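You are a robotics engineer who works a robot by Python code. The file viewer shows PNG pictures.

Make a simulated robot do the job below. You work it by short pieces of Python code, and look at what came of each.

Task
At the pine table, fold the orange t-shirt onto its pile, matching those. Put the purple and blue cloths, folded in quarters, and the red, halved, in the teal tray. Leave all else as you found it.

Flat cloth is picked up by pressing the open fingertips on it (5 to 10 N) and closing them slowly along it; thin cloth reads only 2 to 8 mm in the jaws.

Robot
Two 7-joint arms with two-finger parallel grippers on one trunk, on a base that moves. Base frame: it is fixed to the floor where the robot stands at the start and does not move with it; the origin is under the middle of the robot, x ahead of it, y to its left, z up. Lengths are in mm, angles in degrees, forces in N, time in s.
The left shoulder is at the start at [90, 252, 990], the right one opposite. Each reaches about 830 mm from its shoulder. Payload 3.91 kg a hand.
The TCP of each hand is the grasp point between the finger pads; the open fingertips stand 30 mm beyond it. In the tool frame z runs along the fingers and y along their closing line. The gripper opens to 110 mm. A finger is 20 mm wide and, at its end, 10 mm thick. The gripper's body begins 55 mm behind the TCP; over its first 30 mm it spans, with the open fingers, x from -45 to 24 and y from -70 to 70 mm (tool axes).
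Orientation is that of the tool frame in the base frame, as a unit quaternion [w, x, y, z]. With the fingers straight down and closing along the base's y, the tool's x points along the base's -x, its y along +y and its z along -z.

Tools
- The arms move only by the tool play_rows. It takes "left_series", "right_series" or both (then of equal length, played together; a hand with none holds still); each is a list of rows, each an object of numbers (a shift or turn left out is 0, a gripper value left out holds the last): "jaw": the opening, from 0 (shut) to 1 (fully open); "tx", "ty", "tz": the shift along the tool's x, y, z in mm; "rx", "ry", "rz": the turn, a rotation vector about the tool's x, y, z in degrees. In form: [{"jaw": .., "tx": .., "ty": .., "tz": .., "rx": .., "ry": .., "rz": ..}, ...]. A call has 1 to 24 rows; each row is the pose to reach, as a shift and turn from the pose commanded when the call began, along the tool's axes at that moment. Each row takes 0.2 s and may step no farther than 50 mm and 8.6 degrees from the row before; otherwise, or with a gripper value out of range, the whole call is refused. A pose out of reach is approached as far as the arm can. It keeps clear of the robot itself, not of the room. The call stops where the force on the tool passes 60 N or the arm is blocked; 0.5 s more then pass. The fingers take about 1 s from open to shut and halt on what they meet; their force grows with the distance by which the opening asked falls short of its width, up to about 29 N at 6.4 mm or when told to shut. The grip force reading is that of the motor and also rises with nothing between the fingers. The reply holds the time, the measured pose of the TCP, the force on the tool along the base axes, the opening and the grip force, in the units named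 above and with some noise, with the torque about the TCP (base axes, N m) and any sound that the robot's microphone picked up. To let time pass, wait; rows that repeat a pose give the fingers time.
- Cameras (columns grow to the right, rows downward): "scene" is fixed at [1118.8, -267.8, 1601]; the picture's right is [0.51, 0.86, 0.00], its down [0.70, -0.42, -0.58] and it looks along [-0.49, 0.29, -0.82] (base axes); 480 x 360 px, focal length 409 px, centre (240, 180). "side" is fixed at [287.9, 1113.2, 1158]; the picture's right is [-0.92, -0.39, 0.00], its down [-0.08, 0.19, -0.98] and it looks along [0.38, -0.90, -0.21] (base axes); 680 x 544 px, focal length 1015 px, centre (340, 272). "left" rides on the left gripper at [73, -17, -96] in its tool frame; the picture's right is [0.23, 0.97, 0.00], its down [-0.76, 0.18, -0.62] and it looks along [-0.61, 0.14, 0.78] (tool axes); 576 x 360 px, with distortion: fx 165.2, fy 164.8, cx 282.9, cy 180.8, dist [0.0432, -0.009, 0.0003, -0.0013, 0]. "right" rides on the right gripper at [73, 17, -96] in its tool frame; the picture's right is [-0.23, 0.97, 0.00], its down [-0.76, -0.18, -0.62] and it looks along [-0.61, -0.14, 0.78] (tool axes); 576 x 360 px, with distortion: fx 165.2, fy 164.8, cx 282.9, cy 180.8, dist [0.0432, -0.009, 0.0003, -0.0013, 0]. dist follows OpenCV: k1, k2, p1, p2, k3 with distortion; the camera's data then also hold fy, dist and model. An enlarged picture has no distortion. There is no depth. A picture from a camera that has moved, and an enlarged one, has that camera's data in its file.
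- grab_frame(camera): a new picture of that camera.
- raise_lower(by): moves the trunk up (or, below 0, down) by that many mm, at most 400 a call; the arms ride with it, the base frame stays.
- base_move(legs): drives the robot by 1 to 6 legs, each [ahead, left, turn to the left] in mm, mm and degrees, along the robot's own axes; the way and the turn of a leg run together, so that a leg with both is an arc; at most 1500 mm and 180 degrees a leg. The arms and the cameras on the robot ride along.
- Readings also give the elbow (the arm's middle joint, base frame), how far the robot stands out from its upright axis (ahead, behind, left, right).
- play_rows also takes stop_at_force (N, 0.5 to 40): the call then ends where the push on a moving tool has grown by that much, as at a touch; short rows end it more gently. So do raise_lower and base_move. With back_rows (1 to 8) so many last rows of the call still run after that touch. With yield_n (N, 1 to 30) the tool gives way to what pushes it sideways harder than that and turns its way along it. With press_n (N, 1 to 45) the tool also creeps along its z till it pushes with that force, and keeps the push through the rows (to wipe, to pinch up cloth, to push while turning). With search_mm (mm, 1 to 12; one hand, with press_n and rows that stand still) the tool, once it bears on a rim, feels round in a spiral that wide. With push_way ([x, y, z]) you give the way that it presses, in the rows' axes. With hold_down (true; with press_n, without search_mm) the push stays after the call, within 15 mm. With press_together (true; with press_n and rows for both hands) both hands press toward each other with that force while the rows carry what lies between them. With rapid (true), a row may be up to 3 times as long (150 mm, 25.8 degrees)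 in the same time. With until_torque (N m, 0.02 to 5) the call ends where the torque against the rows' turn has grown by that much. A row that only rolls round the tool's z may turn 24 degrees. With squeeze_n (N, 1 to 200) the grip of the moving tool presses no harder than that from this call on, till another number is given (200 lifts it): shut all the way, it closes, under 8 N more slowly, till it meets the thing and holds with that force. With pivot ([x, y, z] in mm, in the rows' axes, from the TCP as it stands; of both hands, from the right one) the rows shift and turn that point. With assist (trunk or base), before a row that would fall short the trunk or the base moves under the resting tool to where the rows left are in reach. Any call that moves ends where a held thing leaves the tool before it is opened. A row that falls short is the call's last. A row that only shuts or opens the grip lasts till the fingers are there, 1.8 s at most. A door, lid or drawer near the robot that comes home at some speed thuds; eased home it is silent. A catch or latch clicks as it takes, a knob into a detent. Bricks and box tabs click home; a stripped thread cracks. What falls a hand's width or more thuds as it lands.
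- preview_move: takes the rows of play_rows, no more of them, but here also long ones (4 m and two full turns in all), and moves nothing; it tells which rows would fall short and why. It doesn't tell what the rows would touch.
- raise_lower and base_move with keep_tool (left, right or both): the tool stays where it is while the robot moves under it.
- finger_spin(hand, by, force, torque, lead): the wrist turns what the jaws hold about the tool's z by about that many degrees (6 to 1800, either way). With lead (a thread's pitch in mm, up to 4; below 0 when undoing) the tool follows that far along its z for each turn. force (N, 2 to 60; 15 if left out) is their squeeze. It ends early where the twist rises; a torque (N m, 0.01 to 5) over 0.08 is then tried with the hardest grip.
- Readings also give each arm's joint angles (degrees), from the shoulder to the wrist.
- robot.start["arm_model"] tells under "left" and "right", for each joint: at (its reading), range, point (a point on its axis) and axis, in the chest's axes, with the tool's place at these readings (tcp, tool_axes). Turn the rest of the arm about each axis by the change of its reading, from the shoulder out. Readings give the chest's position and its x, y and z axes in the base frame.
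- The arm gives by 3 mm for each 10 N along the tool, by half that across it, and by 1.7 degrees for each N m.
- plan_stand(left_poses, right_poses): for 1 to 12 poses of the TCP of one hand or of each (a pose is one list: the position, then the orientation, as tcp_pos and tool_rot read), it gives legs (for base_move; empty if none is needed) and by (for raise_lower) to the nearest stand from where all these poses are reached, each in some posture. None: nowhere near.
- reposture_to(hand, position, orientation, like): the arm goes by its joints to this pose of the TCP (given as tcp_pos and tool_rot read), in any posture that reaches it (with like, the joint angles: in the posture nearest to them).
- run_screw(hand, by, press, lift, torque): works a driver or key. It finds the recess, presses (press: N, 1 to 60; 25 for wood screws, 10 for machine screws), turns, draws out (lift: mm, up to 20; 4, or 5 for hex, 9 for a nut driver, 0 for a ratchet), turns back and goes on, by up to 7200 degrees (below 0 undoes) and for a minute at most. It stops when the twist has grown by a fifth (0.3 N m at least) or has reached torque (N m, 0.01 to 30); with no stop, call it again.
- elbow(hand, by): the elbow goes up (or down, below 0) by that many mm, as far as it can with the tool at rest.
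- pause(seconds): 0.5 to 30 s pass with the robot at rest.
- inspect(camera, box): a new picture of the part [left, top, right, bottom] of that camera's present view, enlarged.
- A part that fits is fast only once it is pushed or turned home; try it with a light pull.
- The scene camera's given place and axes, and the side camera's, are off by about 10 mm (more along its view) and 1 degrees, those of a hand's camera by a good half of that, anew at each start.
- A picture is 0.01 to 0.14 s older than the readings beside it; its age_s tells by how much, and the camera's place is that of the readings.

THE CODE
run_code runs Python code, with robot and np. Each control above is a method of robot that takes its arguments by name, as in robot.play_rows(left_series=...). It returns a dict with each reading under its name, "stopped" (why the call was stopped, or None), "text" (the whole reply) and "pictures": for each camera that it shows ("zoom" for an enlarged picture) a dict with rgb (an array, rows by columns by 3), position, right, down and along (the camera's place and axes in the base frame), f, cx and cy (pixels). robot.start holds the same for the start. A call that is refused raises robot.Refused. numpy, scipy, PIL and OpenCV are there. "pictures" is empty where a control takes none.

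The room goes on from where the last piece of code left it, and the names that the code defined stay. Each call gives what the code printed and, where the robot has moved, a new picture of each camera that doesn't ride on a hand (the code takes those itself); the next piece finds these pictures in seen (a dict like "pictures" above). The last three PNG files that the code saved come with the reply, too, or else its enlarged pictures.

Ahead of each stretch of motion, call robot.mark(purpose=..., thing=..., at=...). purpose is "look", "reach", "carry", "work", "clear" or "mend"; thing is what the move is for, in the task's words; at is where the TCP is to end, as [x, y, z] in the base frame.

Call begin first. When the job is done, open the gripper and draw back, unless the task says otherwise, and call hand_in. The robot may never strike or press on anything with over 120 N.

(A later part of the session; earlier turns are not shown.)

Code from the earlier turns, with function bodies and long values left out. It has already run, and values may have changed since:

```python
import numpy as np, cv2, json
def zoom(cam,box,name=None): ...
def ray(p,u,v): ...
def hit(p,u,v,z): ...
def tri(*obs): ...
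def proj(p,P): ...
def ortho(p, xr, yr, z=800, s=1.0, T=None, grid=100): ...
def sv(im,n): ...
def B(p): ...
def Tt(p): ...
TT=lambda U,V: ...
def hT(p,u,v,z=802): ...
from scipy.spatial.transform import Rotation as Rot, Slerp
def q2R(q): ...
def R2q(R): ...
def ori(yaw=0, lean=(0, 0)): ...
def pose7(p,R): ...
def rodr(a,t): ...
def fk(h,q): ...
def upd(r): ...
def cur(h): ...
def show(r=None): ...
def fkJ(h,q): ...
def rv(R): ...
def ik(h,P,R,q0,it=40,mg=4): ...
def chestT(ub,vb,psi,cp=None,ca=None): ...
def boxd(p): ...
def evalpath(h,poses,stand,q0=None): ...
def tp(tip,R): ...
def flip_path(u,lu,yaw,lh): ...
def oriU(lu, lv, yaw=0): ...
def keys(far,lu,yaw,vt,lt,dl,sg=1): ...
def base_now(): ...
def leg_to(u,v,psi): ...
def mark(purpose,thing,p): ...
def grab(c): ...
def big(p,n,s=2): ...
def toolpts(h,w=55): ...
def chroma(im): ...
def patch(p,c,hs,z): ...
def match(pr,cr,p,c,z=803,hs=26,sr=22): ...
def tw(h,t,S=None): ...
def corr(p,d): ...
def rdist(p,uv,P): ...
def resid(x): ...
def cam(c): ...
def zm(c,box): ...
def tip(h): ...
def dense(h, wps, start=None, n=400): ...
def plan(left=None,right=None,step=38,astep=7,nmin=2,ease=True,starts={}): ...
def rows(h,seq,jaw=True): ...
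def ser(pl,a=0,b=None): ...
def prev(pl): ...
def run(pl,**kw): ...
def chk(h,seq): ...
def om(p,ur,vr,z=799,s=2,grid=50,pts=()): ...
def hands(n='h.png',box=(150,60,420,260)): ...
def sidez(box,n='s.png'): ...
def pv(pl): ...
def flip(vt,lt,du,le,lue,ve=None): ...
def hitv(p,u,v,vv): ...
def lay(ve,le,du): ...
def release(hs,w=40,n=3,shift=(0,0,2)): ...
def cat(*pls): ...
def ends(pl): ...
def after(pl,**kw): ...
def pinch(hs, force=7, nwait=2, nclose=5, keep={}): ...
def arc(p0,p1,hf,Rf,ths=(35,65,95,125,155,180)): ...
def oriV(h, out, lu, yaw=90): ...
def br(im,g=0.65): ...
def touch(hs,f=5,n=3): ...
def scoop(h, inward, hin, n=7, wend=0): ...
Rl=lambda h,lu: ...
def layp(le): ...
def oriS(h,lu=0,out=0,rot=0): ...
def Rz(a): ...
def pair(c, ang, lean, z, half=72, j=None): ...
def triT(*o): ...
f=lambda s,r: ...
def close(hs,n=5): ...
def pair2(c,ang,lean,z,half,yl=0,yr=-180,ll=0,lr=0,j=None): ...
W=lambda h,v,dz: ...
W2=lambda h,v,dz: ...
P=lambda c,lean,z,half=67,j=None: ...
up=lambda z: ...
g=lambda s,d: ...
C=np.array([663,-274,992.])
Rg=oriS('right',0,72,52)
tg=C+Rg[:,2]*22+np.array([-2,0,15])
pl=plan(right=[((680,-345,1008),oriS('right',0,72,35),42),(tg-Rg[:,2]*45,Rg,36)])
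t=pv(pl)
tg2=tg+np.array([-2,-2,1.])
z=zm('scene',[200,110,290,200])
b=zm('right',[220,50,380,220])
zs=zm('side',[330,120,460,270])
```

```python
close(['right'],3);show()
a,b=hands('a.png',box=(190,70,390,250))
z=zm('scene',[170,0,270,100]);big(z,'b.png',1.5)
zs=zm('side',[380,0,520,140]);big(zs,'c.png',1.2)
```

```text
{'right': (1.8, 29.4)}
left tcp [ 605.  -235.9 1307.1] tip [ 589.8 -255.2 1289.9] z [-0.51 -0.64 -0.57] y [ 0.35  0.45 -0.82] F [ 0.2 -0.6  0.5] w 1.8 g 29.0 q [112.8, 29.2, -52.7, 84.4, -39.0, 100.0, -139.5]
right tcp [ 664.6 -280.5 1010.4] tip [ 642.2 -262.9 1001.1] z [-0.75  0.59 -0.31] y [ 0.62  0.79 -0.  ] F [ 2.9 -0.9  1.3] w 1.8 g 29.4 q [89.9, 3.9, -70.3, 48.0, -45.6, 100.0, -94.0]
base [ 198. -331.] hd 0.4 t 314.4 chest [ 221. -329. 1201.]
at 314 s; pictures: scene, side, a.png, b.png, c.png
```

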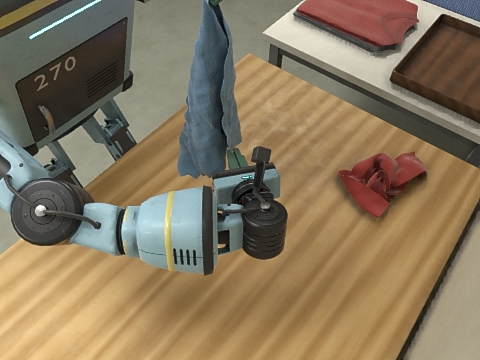

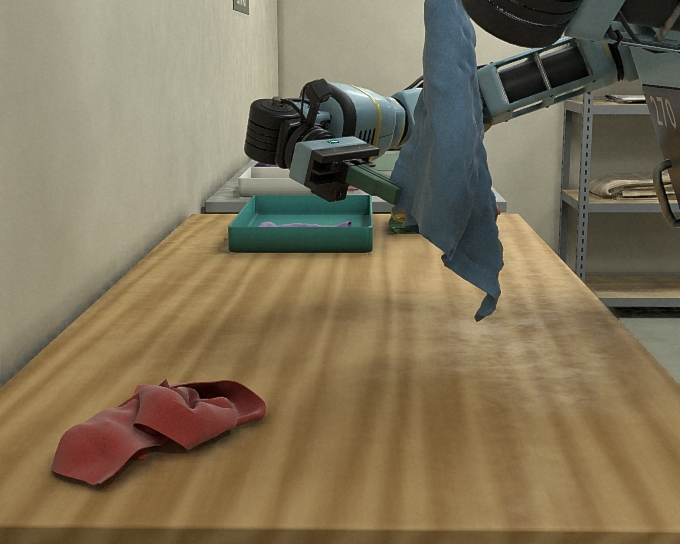

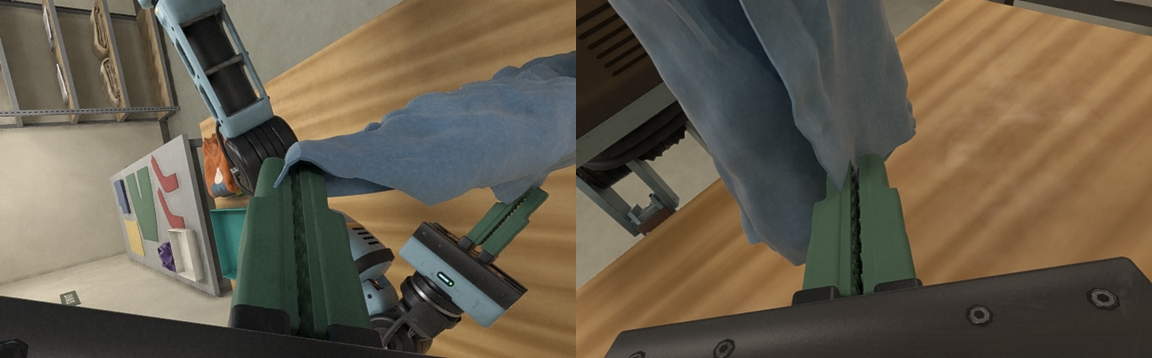

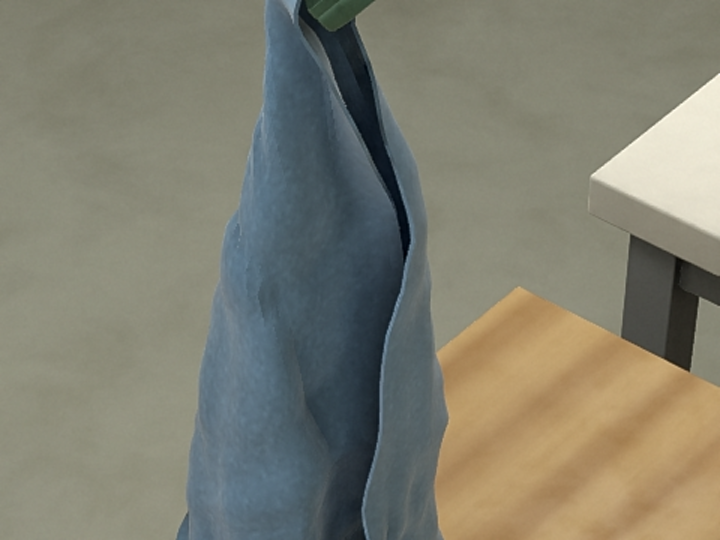

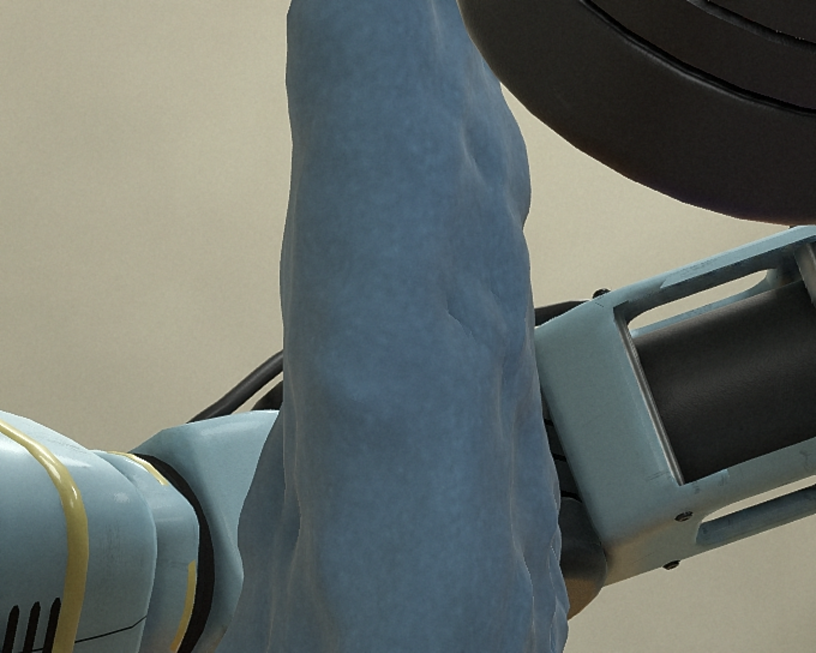

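```python
def slerpR(A,Bm,f):
    return A@Rot.from_rotvec(Rot.from_matrix(A.T@Bm).as_rotvec()*f).as_matrix()
RL0=cur('left')[1];RL1=oriS('left',18,38)
print(np.degrees(Rot.from_matrix(RL0.T@RL1).magnitude()))
Lw=[((610,-215,1280),slerpR(RL0,RL1,.3),None),((640,-195,1255),slerpR(RL0,RL1,.58),None),((680,-190,1215),slerpR(RL0,RL1,.82),None),((720,-189,1175),RL1,None)]
Rw=[((650,-355,1035),oriS('right',5,65,30),None),((660,-425,1092),oriS('right',10,50,12),None),((688,-463,1142),oriS('right',15,38,3),None),((720,-473,1180),oriS('right',18,30,0),None)]
pl=plan(left=Lw,right=Rw)
print([round(float(np.linalg.norm((l[0]+30*l[1][:,2])-(r[0]+30*r[1][:,2])))) for l,r in zip(pl['left'],pl['right'])])
print([l[1][:,2].round(2).tolist() for l in pl['left'][::4]])
t=pv(pl);print(t)
```

```text
110.97122066138782
[292, 288, 286, 285, 285, 285, 284, 283, 283, 282, 282, 283, 283, 282, 283, 284, 284]
[[-0.49, -0.66, -0.57], [-0.29, -0.78, -0.55], [-0.08, -0.81, -0.58], [0.12, -0.74, -0.66], [0.24, -0.62, -0.75]]
(17, 'every row is in reach')
at 314 s; pictures: scene, side
```

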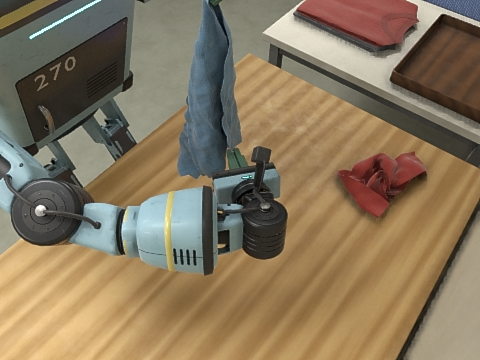

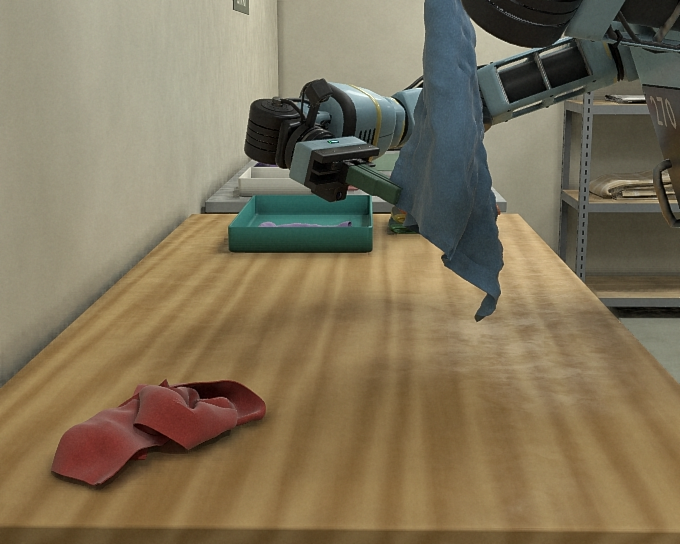

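```python
mark('work','blue cloth',pl['right'][-1][0])
run(pl);show()
sc=cam('scene');big(sc,'a.png',2)
a,b=hands('b.png',box=(120,20,460,280))
sd=cam('side');big(sd,'c.png',1.3)
```

```text
left tcp [ 712.6 -170.9 1197.2] tip [ 720.  -189.4 1174.7] z [ 0.25 -0.62 -0.75] y [-0.95 -0.   -0.31] F [ 0.1 -0.9  0.6] w 1.8 g 28.4 q [120.2, 50.2, -79.0, 101.2, -68.4, 67.0, -44.1]
right tcp [ 712.6 -487.7 1204.5] tip [ 720.6 -472.7 1179.7] z [ 0.27  0.5  -0.83] y [0.95 0.   0.31] F [-0.7  0.2  0.6] w 1.8 g 29.3 q [117.3, 47.0, -70.9, 101.3, -77.3, 78.5, -37.0]
base [ 198. -331.] hd 0.4 t 318.4 chest [ 220. -330. 1204.]
at 319 s; pictures: scene, side, a.png, b.png, c.png
```

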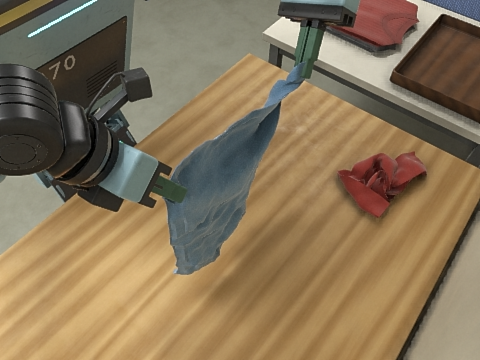

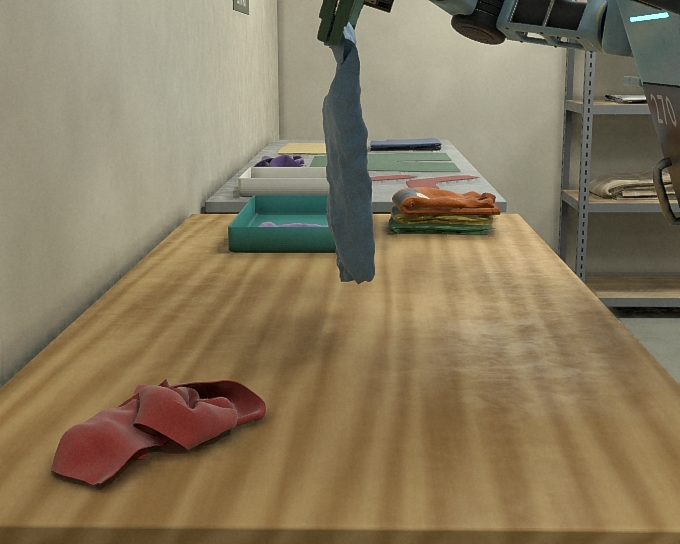

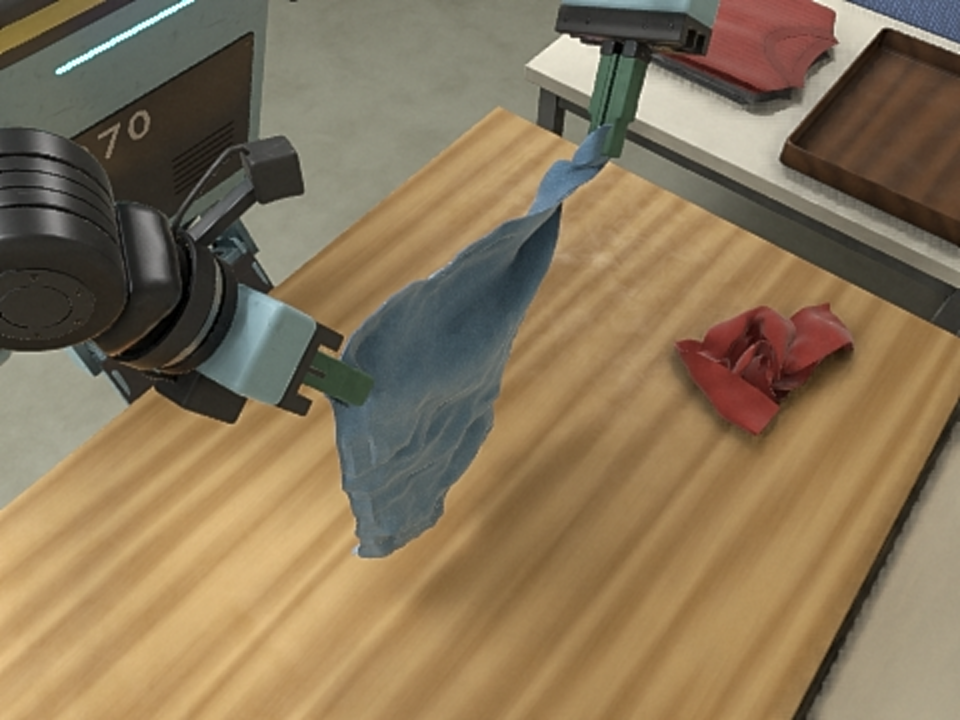

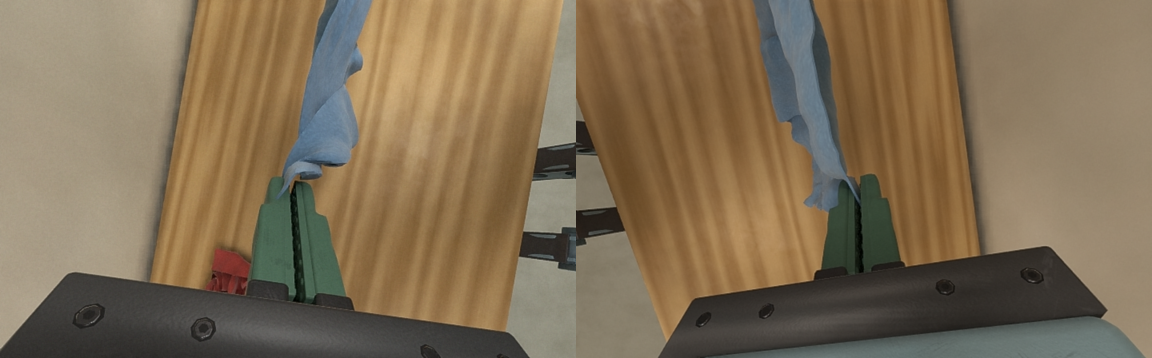

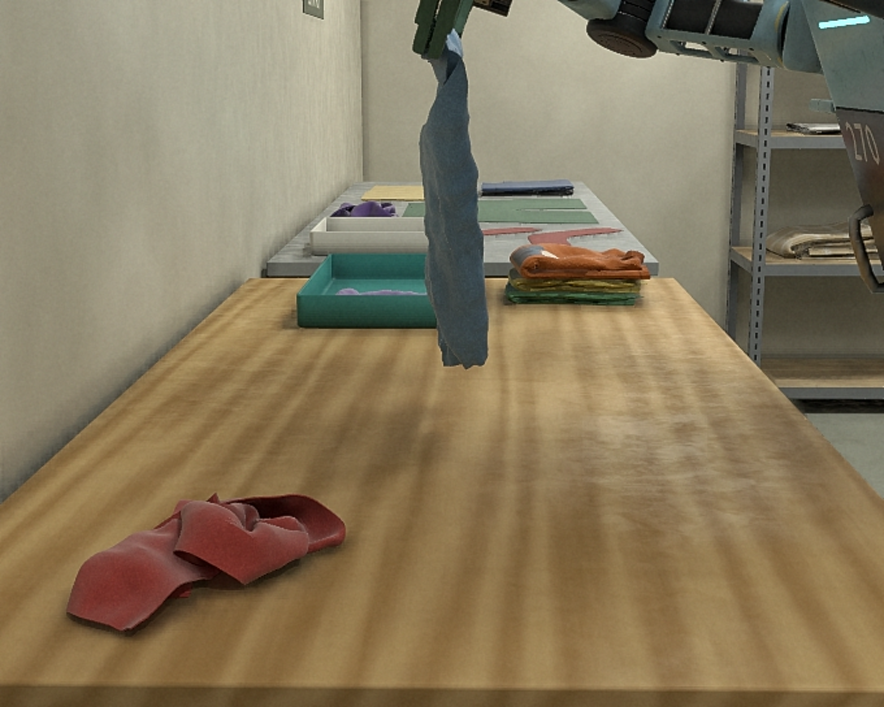

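```python
z=zm('scene',[235,45,330,135]);big(z,'a.png',2)
a=zm('left',[220,60,380,210]);big(a,'b.png',1.7)
zs=zm('side',[290,0,410,110]);big(zs,'c.png',1.3)
```

```text
at 320 s; pictures: a.png, b.png, c.png
```

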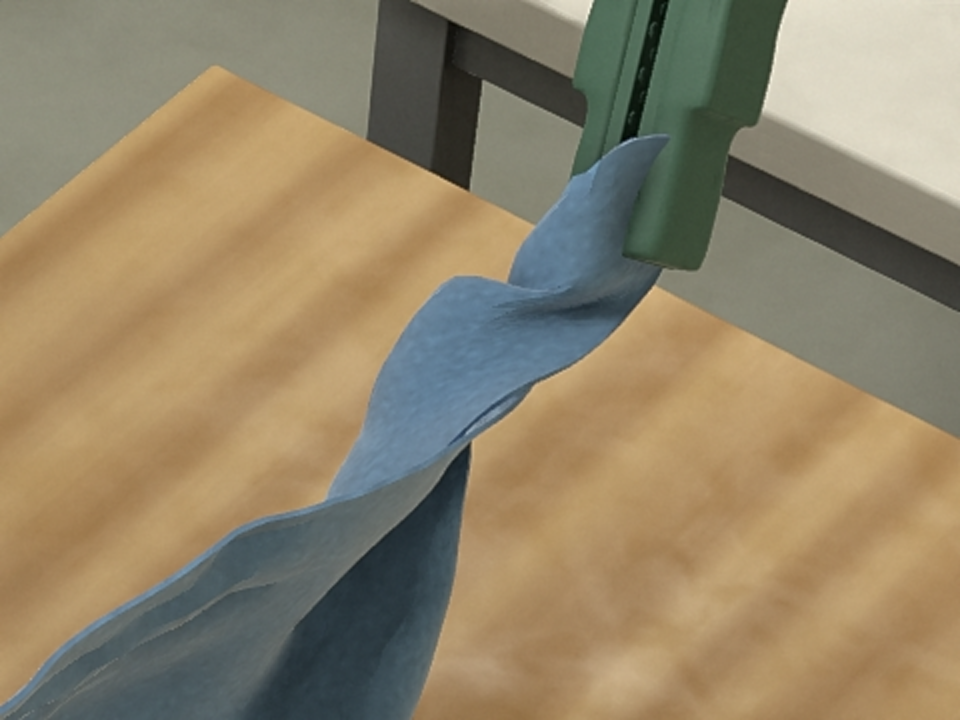

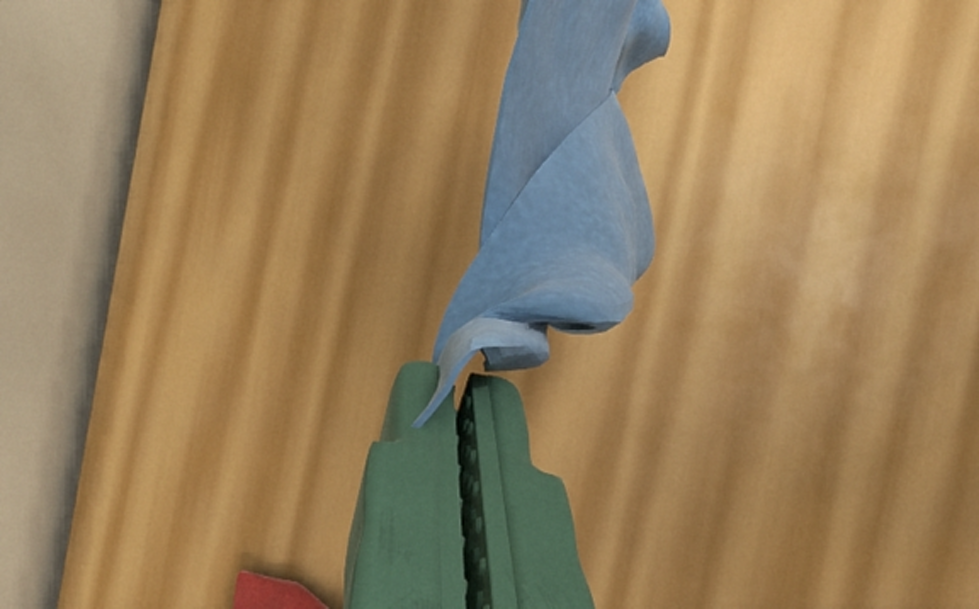

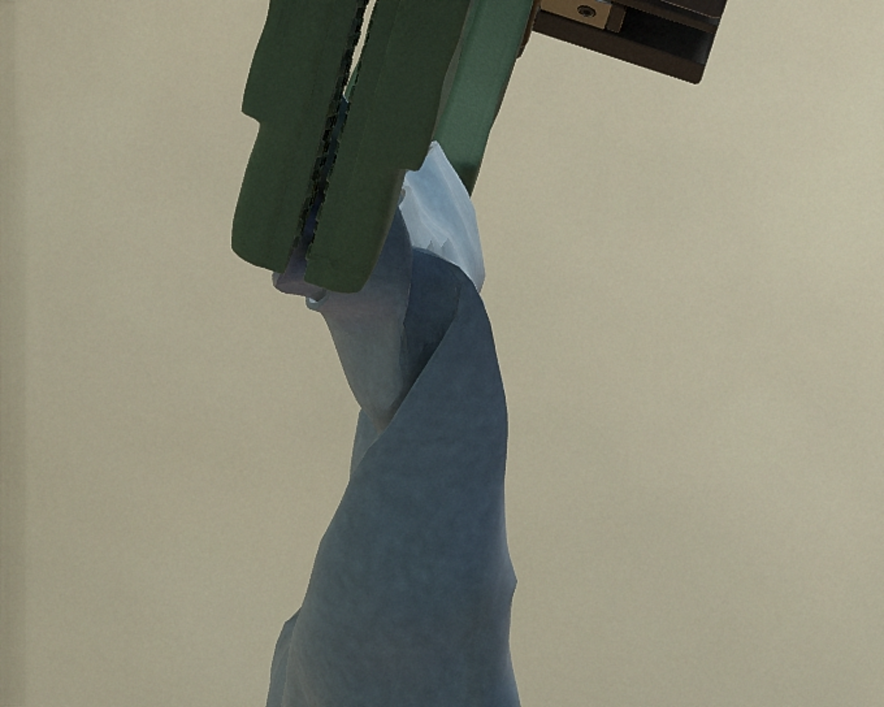

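```python
print(robot.start['arm_model']['left']['range'])
pL=tip('left')
def RLy(yaw,lu,out): return Rot.from_euler('y',-lu,degrees=True).as_matrix()@Rot.from_euler('x',-out,degrees=True).as_matrix()@ori(yaw)
for yaw in(-30,-45,-60,-75,-90):
  for lu,out in((18,30),):
    pl=plan(left=[(pL,RLy(45,18,36),None),(pL,RLy(0,18,34),None),(pL,RLy(yaw,lu,out),None)],astep=12)
    print(yaw,lu,out,pv(pl))
```

```text
[[-66.0, 170.0], [-23.0, 147.0], [-147.0, 147.0], [2.0, 144.0], [-164.0, 164.0], [-115.0, 115.0], [-172.0, 172.0]]
-30 18 30 (12, 'every row is in reach')
-45 18 30 (13, 'every row is in reach')
-60 18 30 (14, 'left hand would fall short: row 13, 14 (row 13: joint 7 at its end (1 is at the shoulder); short by 0.0 mm and 7.0 degrees; another posture of the arm reaches the last pose; with assist the robot looks for a place from which the r')
-75 18 30 (15, 'left hand would fall short: row 13, 14, 15 (row 13: joint 7 at its end (1 is at the shoulder); short by 0.0 mm and 11.0 degrees; another posture of the arm reaches the last pose; with assist the robot looks for a place from which ')
-90 18 30 (17, 'left hand would fall short: row 13, 14, 15, 16, 17 (row 13: joint 7 at its end (1 is at the shoulder); short by 0.0 mm and 5.0 degrees; another posture of the arm reaches the last pose; with assist the robot looks for a place from')
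at 320 s; pictures: scene, side
```

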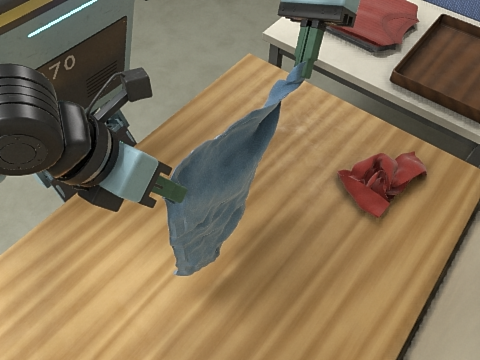

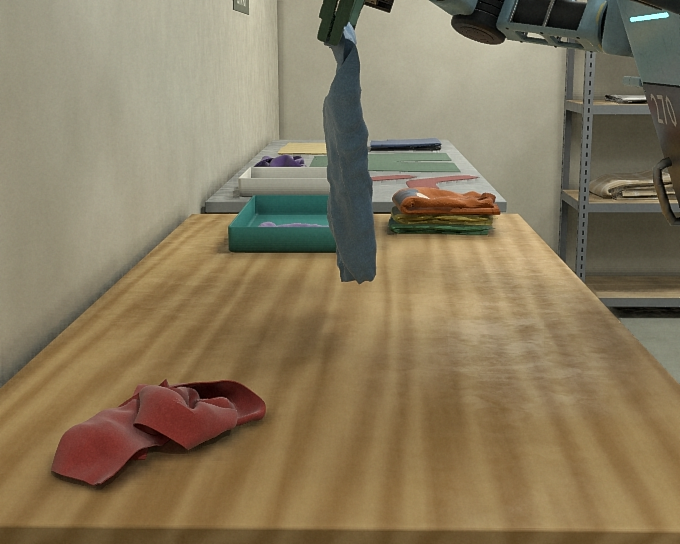

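```python
pR=tip('right')
Lw=[((732,-189,1173),RLy(45,18,35),None),((745,-188,1171),RLy(0,18,32),None),((758,-187,1168),RLy(-45,18,28),None)]
Rw=[((732,-473,1178),oriS('right',18,29,0),None),((745,-474,1176),oriS('right',18,27,0),None),((758,-475,1173),oriS('right',18,25,0),None)]
pl=plan(left=Lw,right=Rw,astep=8)
t=pv(pl);print(t)
if 'every row' in t[1]:
    mark('mend','blue cloth',pl['left'][-1][0])
    run(pl);show()
    z=zm('scene',[140,40,360,300]);big(z,'a.png',2)
    a,b=hands('b.png',box=(120,20,460,280))
    zs=zm('side',[180,0,480,320]);big(zs,'c.png',1.3)
```

```text
(18, 'left hand would fall short: row 18 (row 18: joint 7 at its end (1 is at the shoulder); short by 1.0 mm and 3.0 degrees; another posture of the arm reaches the last pose; with assist the robot looks for a place from which the rows ')
at 320 s; pictures: scene, side
```

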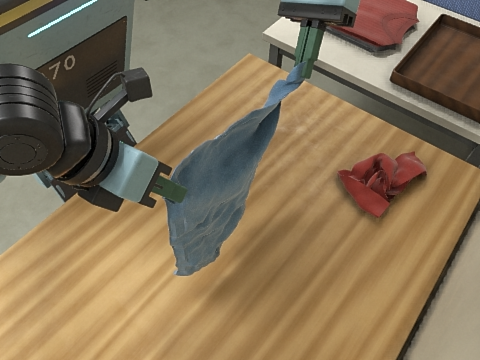

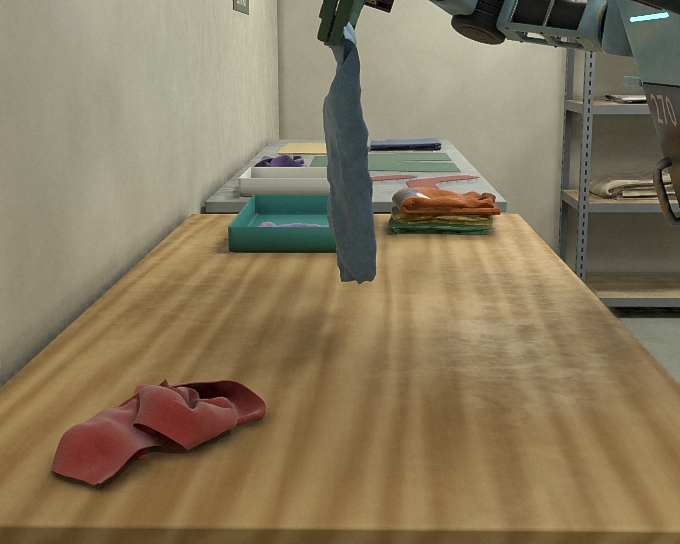

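```python
Lw[-1]=((758,-187,1168),RLy(-40,18,28),None)
pl=plan(left=Lw,right=Rw,astep=8)
t=pv(pl);print(t)
if 'every row' in t[1]:
    mark('mend','blue cloth',pl['left'][-1][0])
    run(pl);show()
    z=zm('scene',[140,40,360,300]);big(z,'a.png',2)
    a,b=hands('b.png',box=(120,20,460,280))
    zs=zm('side',[180,0,480,320]);big(zs,'c.png',1.3)
```

```text
(18, 'every row is in reach')
left tcp [ 750.  -173.3 1193.6] tip [ 758.1 -187.5 1168.5] z [ 0.27 -0.47 -0.84] y [ 0.72  0.67 -0.15] F [ 0.1 -3.2  0.7] w 1.8 g 28.2 q [116.3, 41.4, -71.5, 92.3, -79.8, 79.4, -171.6]
right tcp [ 749.8 -487.  1199.2] tip [ 758.3 -474.2 1173.4] z [ 0.28  0.43 -0.86] y [0.95 0.   0.31] F [-0.6  2.4  0.4] w 1.8 g 29.3 q [118.5, 41.8, -73.0, 93.0, -80.9, 81.2, -39.9]
base [ 198. -331.] hd 0.4 t 323.9 chest [ 220. -329. 1202.]
at 324 s; pictures: scene, side, a.png, b.png, c.png
```

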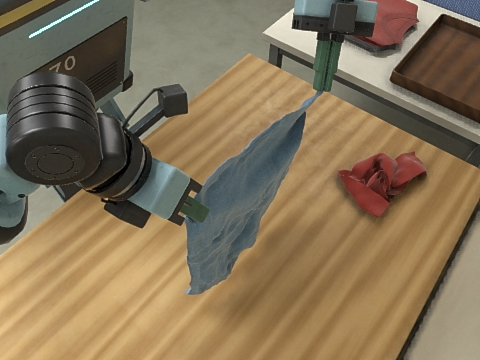

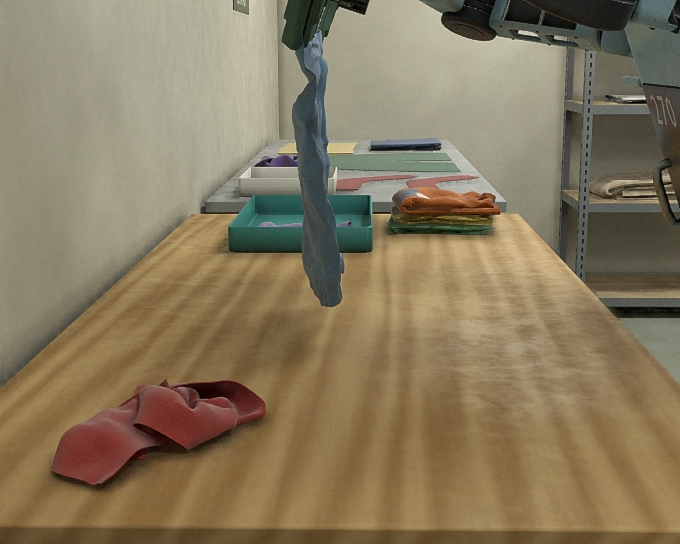

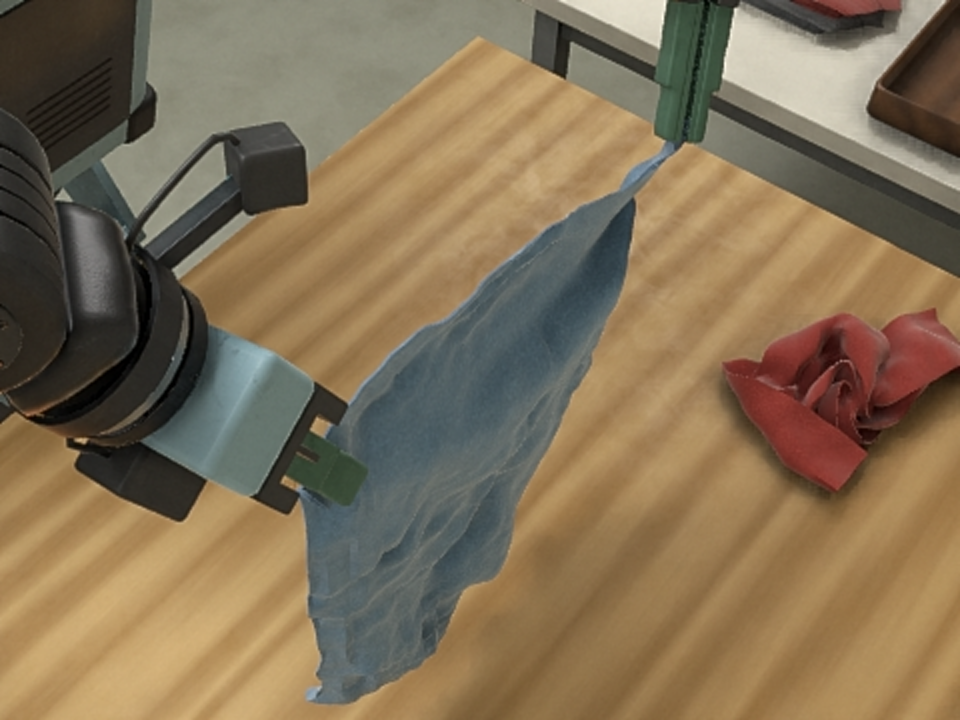

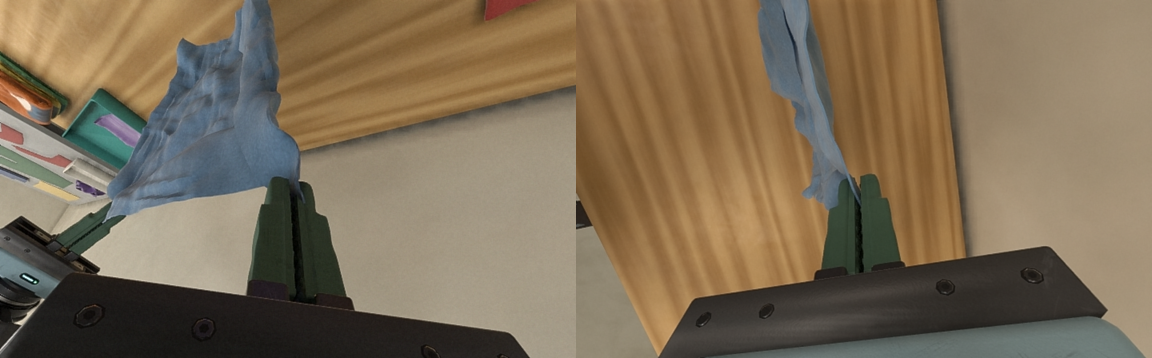

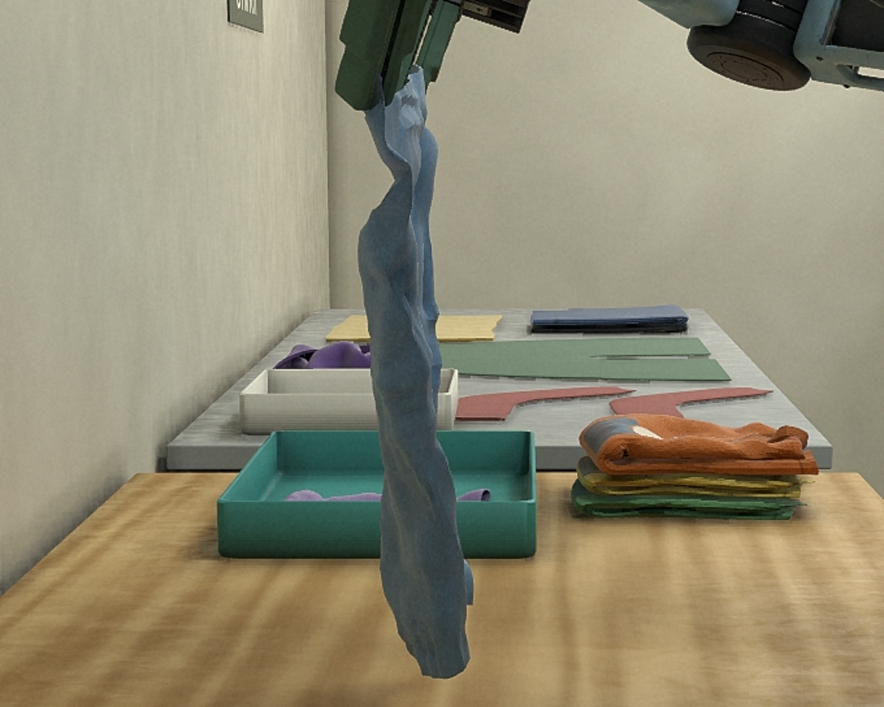

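```python
def vm(p,u,vr,zr,s=1.6,grid=50):
    vs=np.arange(vr[1],vr[0],-1/s);zs_=np.arange(zr[1],zr[0],-1/s)
    Z,V=np.meshgrid(zs_,vs,indexing='ij');X,Y=TT(np.full_like(V,u),V)
    a_,b_=proj(p,np.stack([X,Y,Z],-1))
    im=cv2.remap(np.ascontiguousarray(p['rgb']),a_.astype(np.float32),b_.astype(np.float32),cv2.INTER_CUBIC);ov=im.copy()
    for q in range(int(np.ceil(zr[0]/grid)*grid),zr[1]+1,grid):
        r=int((zr[1]-q)*s);cv2.line(ov,(0,r),(im.shape[1],r),(255,255,255),1);cv2.putText(im,str(q),(2,r-2),0,.4,(255,255,0),1)
    for q in range(int(np.ceil(vr[0]/grid)*grid),vr[1]+1,grid):
        c=int((vr[1]-q)*s);cv2.line(ov,(c,0),(c,im.shape[0]),(255,255,255),1);cv2.putText(im,str(q),(c+2,12),0,.4,(0,255,255),1)
    return cv2.addWeighted(ov,.25,im,.75,0)
z=zm('scene',[160,70,350,310]);la=cam('left')
sv(np.hstack([vm(z,745,(-540,-120),(790,1210)),vm(la,748,(-540,-120),(790,1210))]),'a.png')
la2=zm('left',[160,0,340,200]);big(la2,'b.png',2)
z2=zm('scene',[170,190,290,305]);big(z2,'c.png',2)
```

```text
at 326 s; pictures: a.png, b.png, c.png
```

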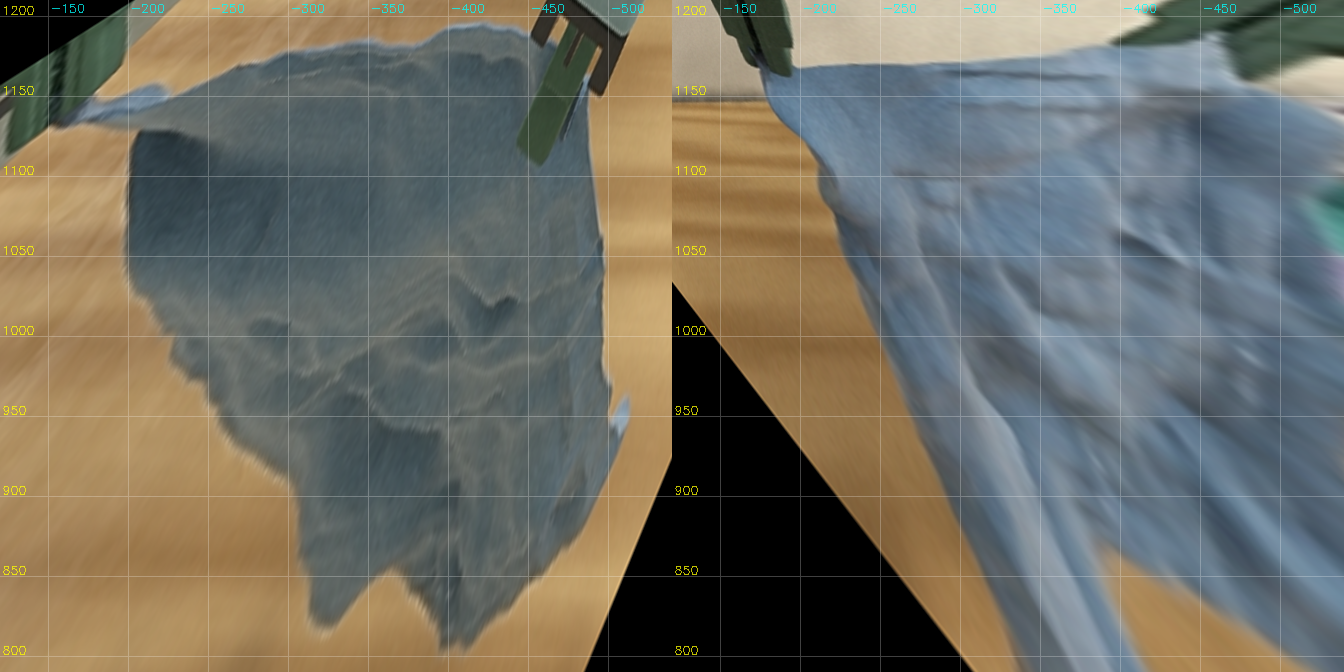

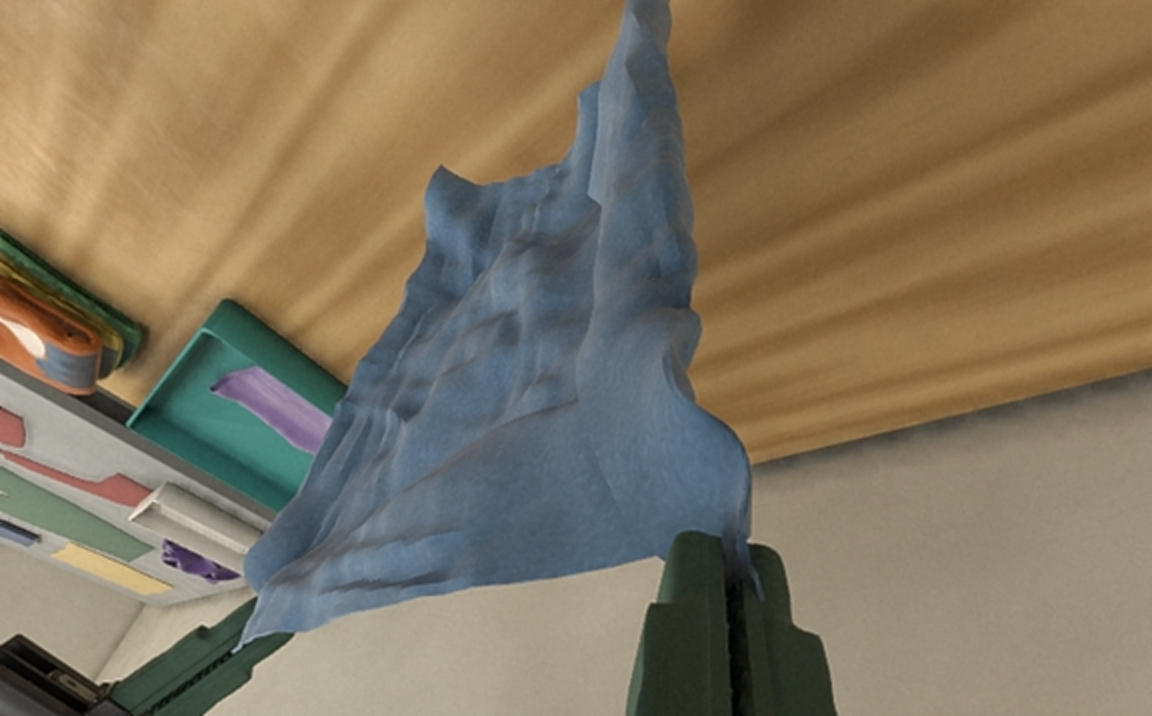

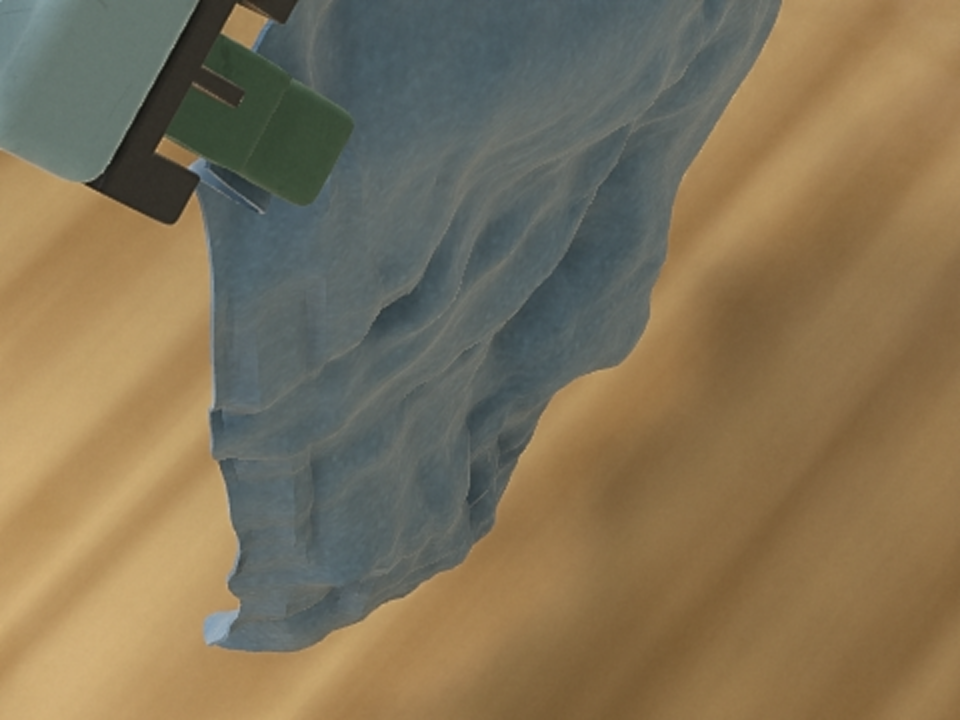

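```python
la2=zm('left',[220,0,330,90]);big(la2,'a.png',1.6)
zs=zm('side',[260,160,380,320]);sv(cv2.resize(br(zs['rgb'],0.7),None,fx=1.5,fy=1.5),'b.png')
rb=zm('right',[200,0,340,140]);big(rb,'c.png',1.8)
```

```text
at 326 s; pictures: a.png, b.png, c.png
```

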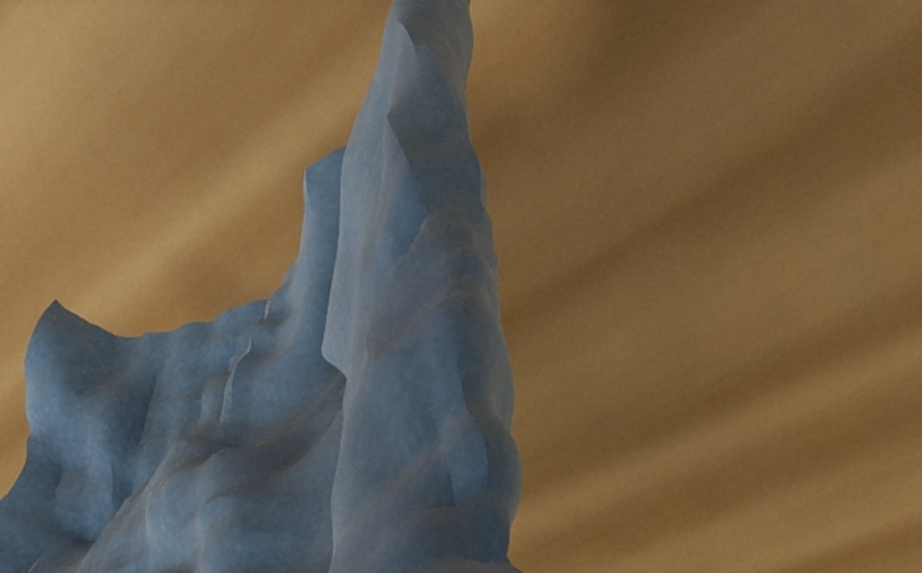

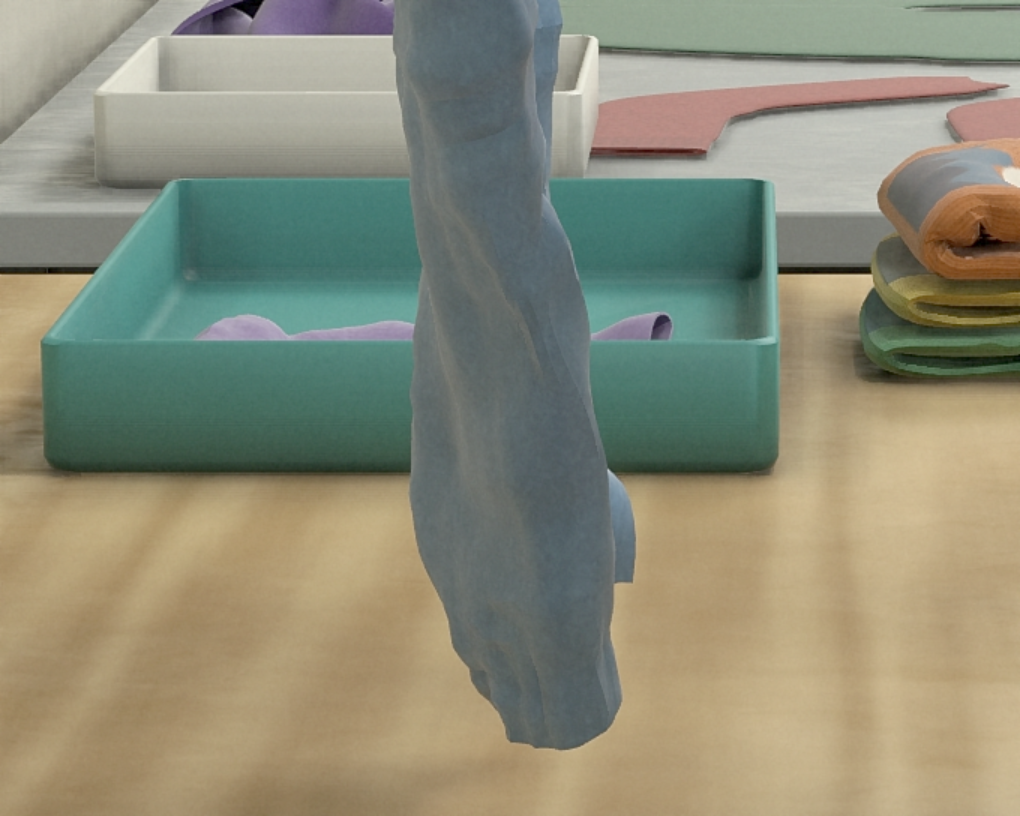

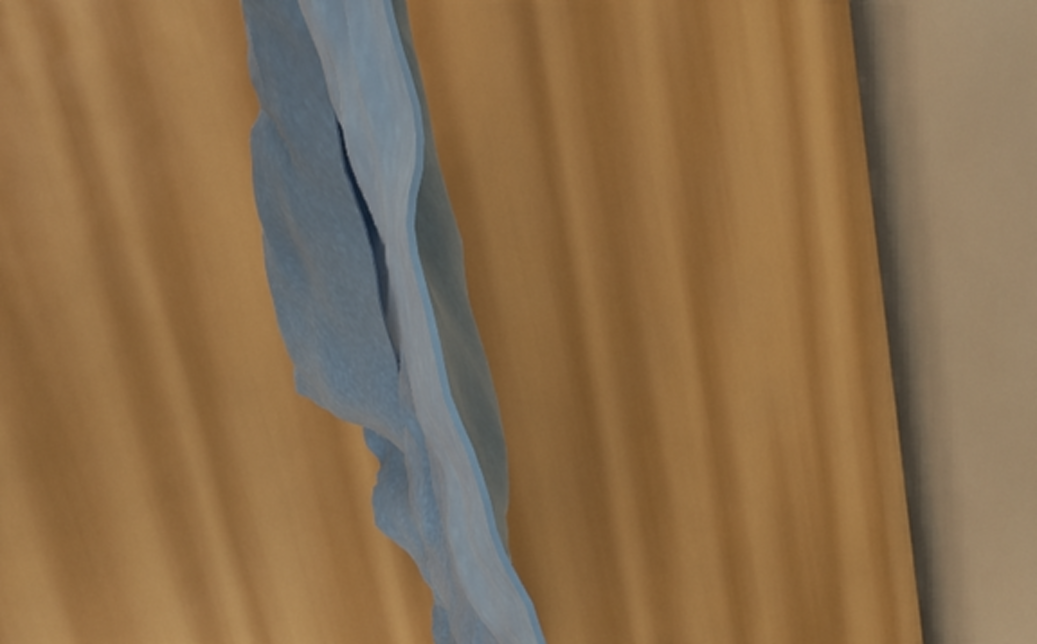

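```python
def W3(u,z,lu,out,yaw,half=141,vc=-331,dz=5):
    return ((u,vc+half,z),RLy(yaw,lu,out),None),((u,vc-half,z+dz),oriS('right',lu,out,0),None)
ws=[W3(820,1160,18,27,-33,142),W3(858,1138,18,26,-28),W3(835,1105,18,25,-28),W3(780,1055,18,24,-30),W3(700,992,15,22,-33),W3(600,942,8,18,-40),W3(515,918,0,14,-45)]
pl=plan(left=[w[0] for w in ws],right=[w[1] for w in ws],step=30)
t=pv(pl);print(t)
if 'every row' in t[1]:
    mark('work','blue cloth',pl['left'][-1][0])
    run(pl);show()
    sc=zm('scene',[130,90,350,330]);sv(om(sc,(450,900),(-560,-100),s=2),'a.png');big(sc,'b.png',2)
    a,b=hands('c.png',box=(100,0,480,280))
```

```text
(19, 'left hand would fall short: row 3, 4 (row 3: joint 7 at its end (1 is at the shoulder); short by 28.0 mm and 3.0 degrees; another posture of the arm reaches the last pose; with assist the robot looks for a place from which the row')
at 326 s; pictures: scene, side
```

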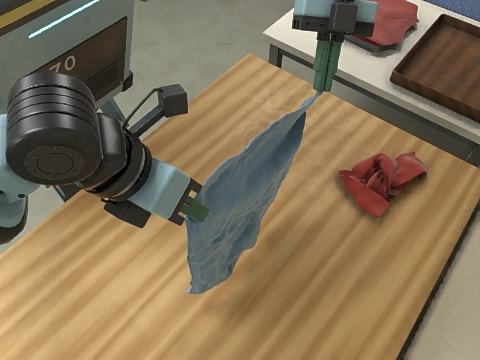

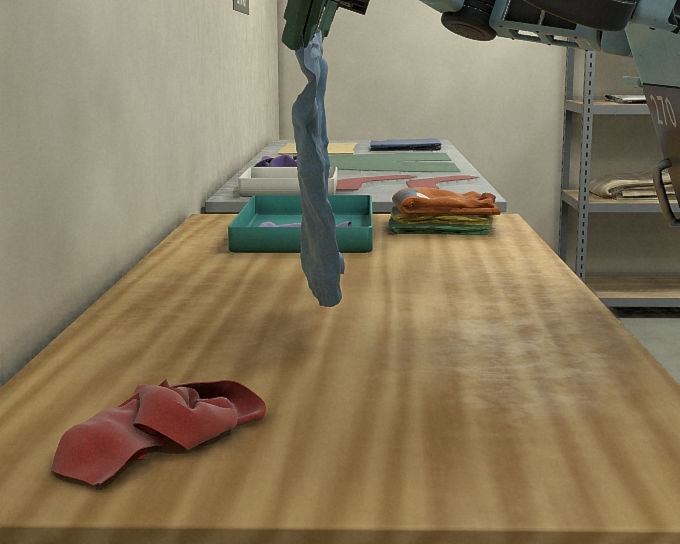

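```python
ws=[W3(820,1160,18,27,-26,142),W3(858,1138,18,26,-18),W3(835,1105,18,25,-19),W3(780,1055,18,24,-24),W3(700,992,15,22,-30),W3(600,942,8,18,-38),W3(515,918,0,14,-45)]
pl=plan(left=[w[0] for w in ws],right=[w[1] for w in ws],step=30)
t=pv(pl);print(t)
if 'every row' in t[1]:
    mark('work','blue cloth',pl['left'][-1][0])
    run(pl);show()
    sc=zm('scene',[130,90,350,330]);sv(om(sc,(450,900),(-560,-100),s=2),'a.png');big(sc,'b.png',2)
    a,b=hands('c.png',box=(100,0,480,280))
```

```text
(19, 'every row is in reach')
left tcp [ 515.1 -181.8  947.2] tip [ 515.1 -188.9  918.1] z [ 0.   -0.24 -0.97] y [ 0.7   0.69 -0.17] F [ 0.4 -1.4  0.4] w 1.8 g 28.6 q [99.9, 51.7, -92.8, 137.2, -101.4, 73.6, -139.3]
right tcp [ 514.3 -479.8  952.1] tip [ 514.3 -472.5  923. ] z [ 0.    0.24 -0.97] y [1. 0. 0.] F [-0.2  0.4  0.3] w 1.8 g 28.8 q [98.6, 53.5, -90.5, 138.4, -100.9, 74.7, -4.9]
base [ 198. -331.] hd 0.4 t 330.0 chest [ 221. -329. 1202.]
at 330 s; pictures: scene, side, a.png, b.png, c.png
```

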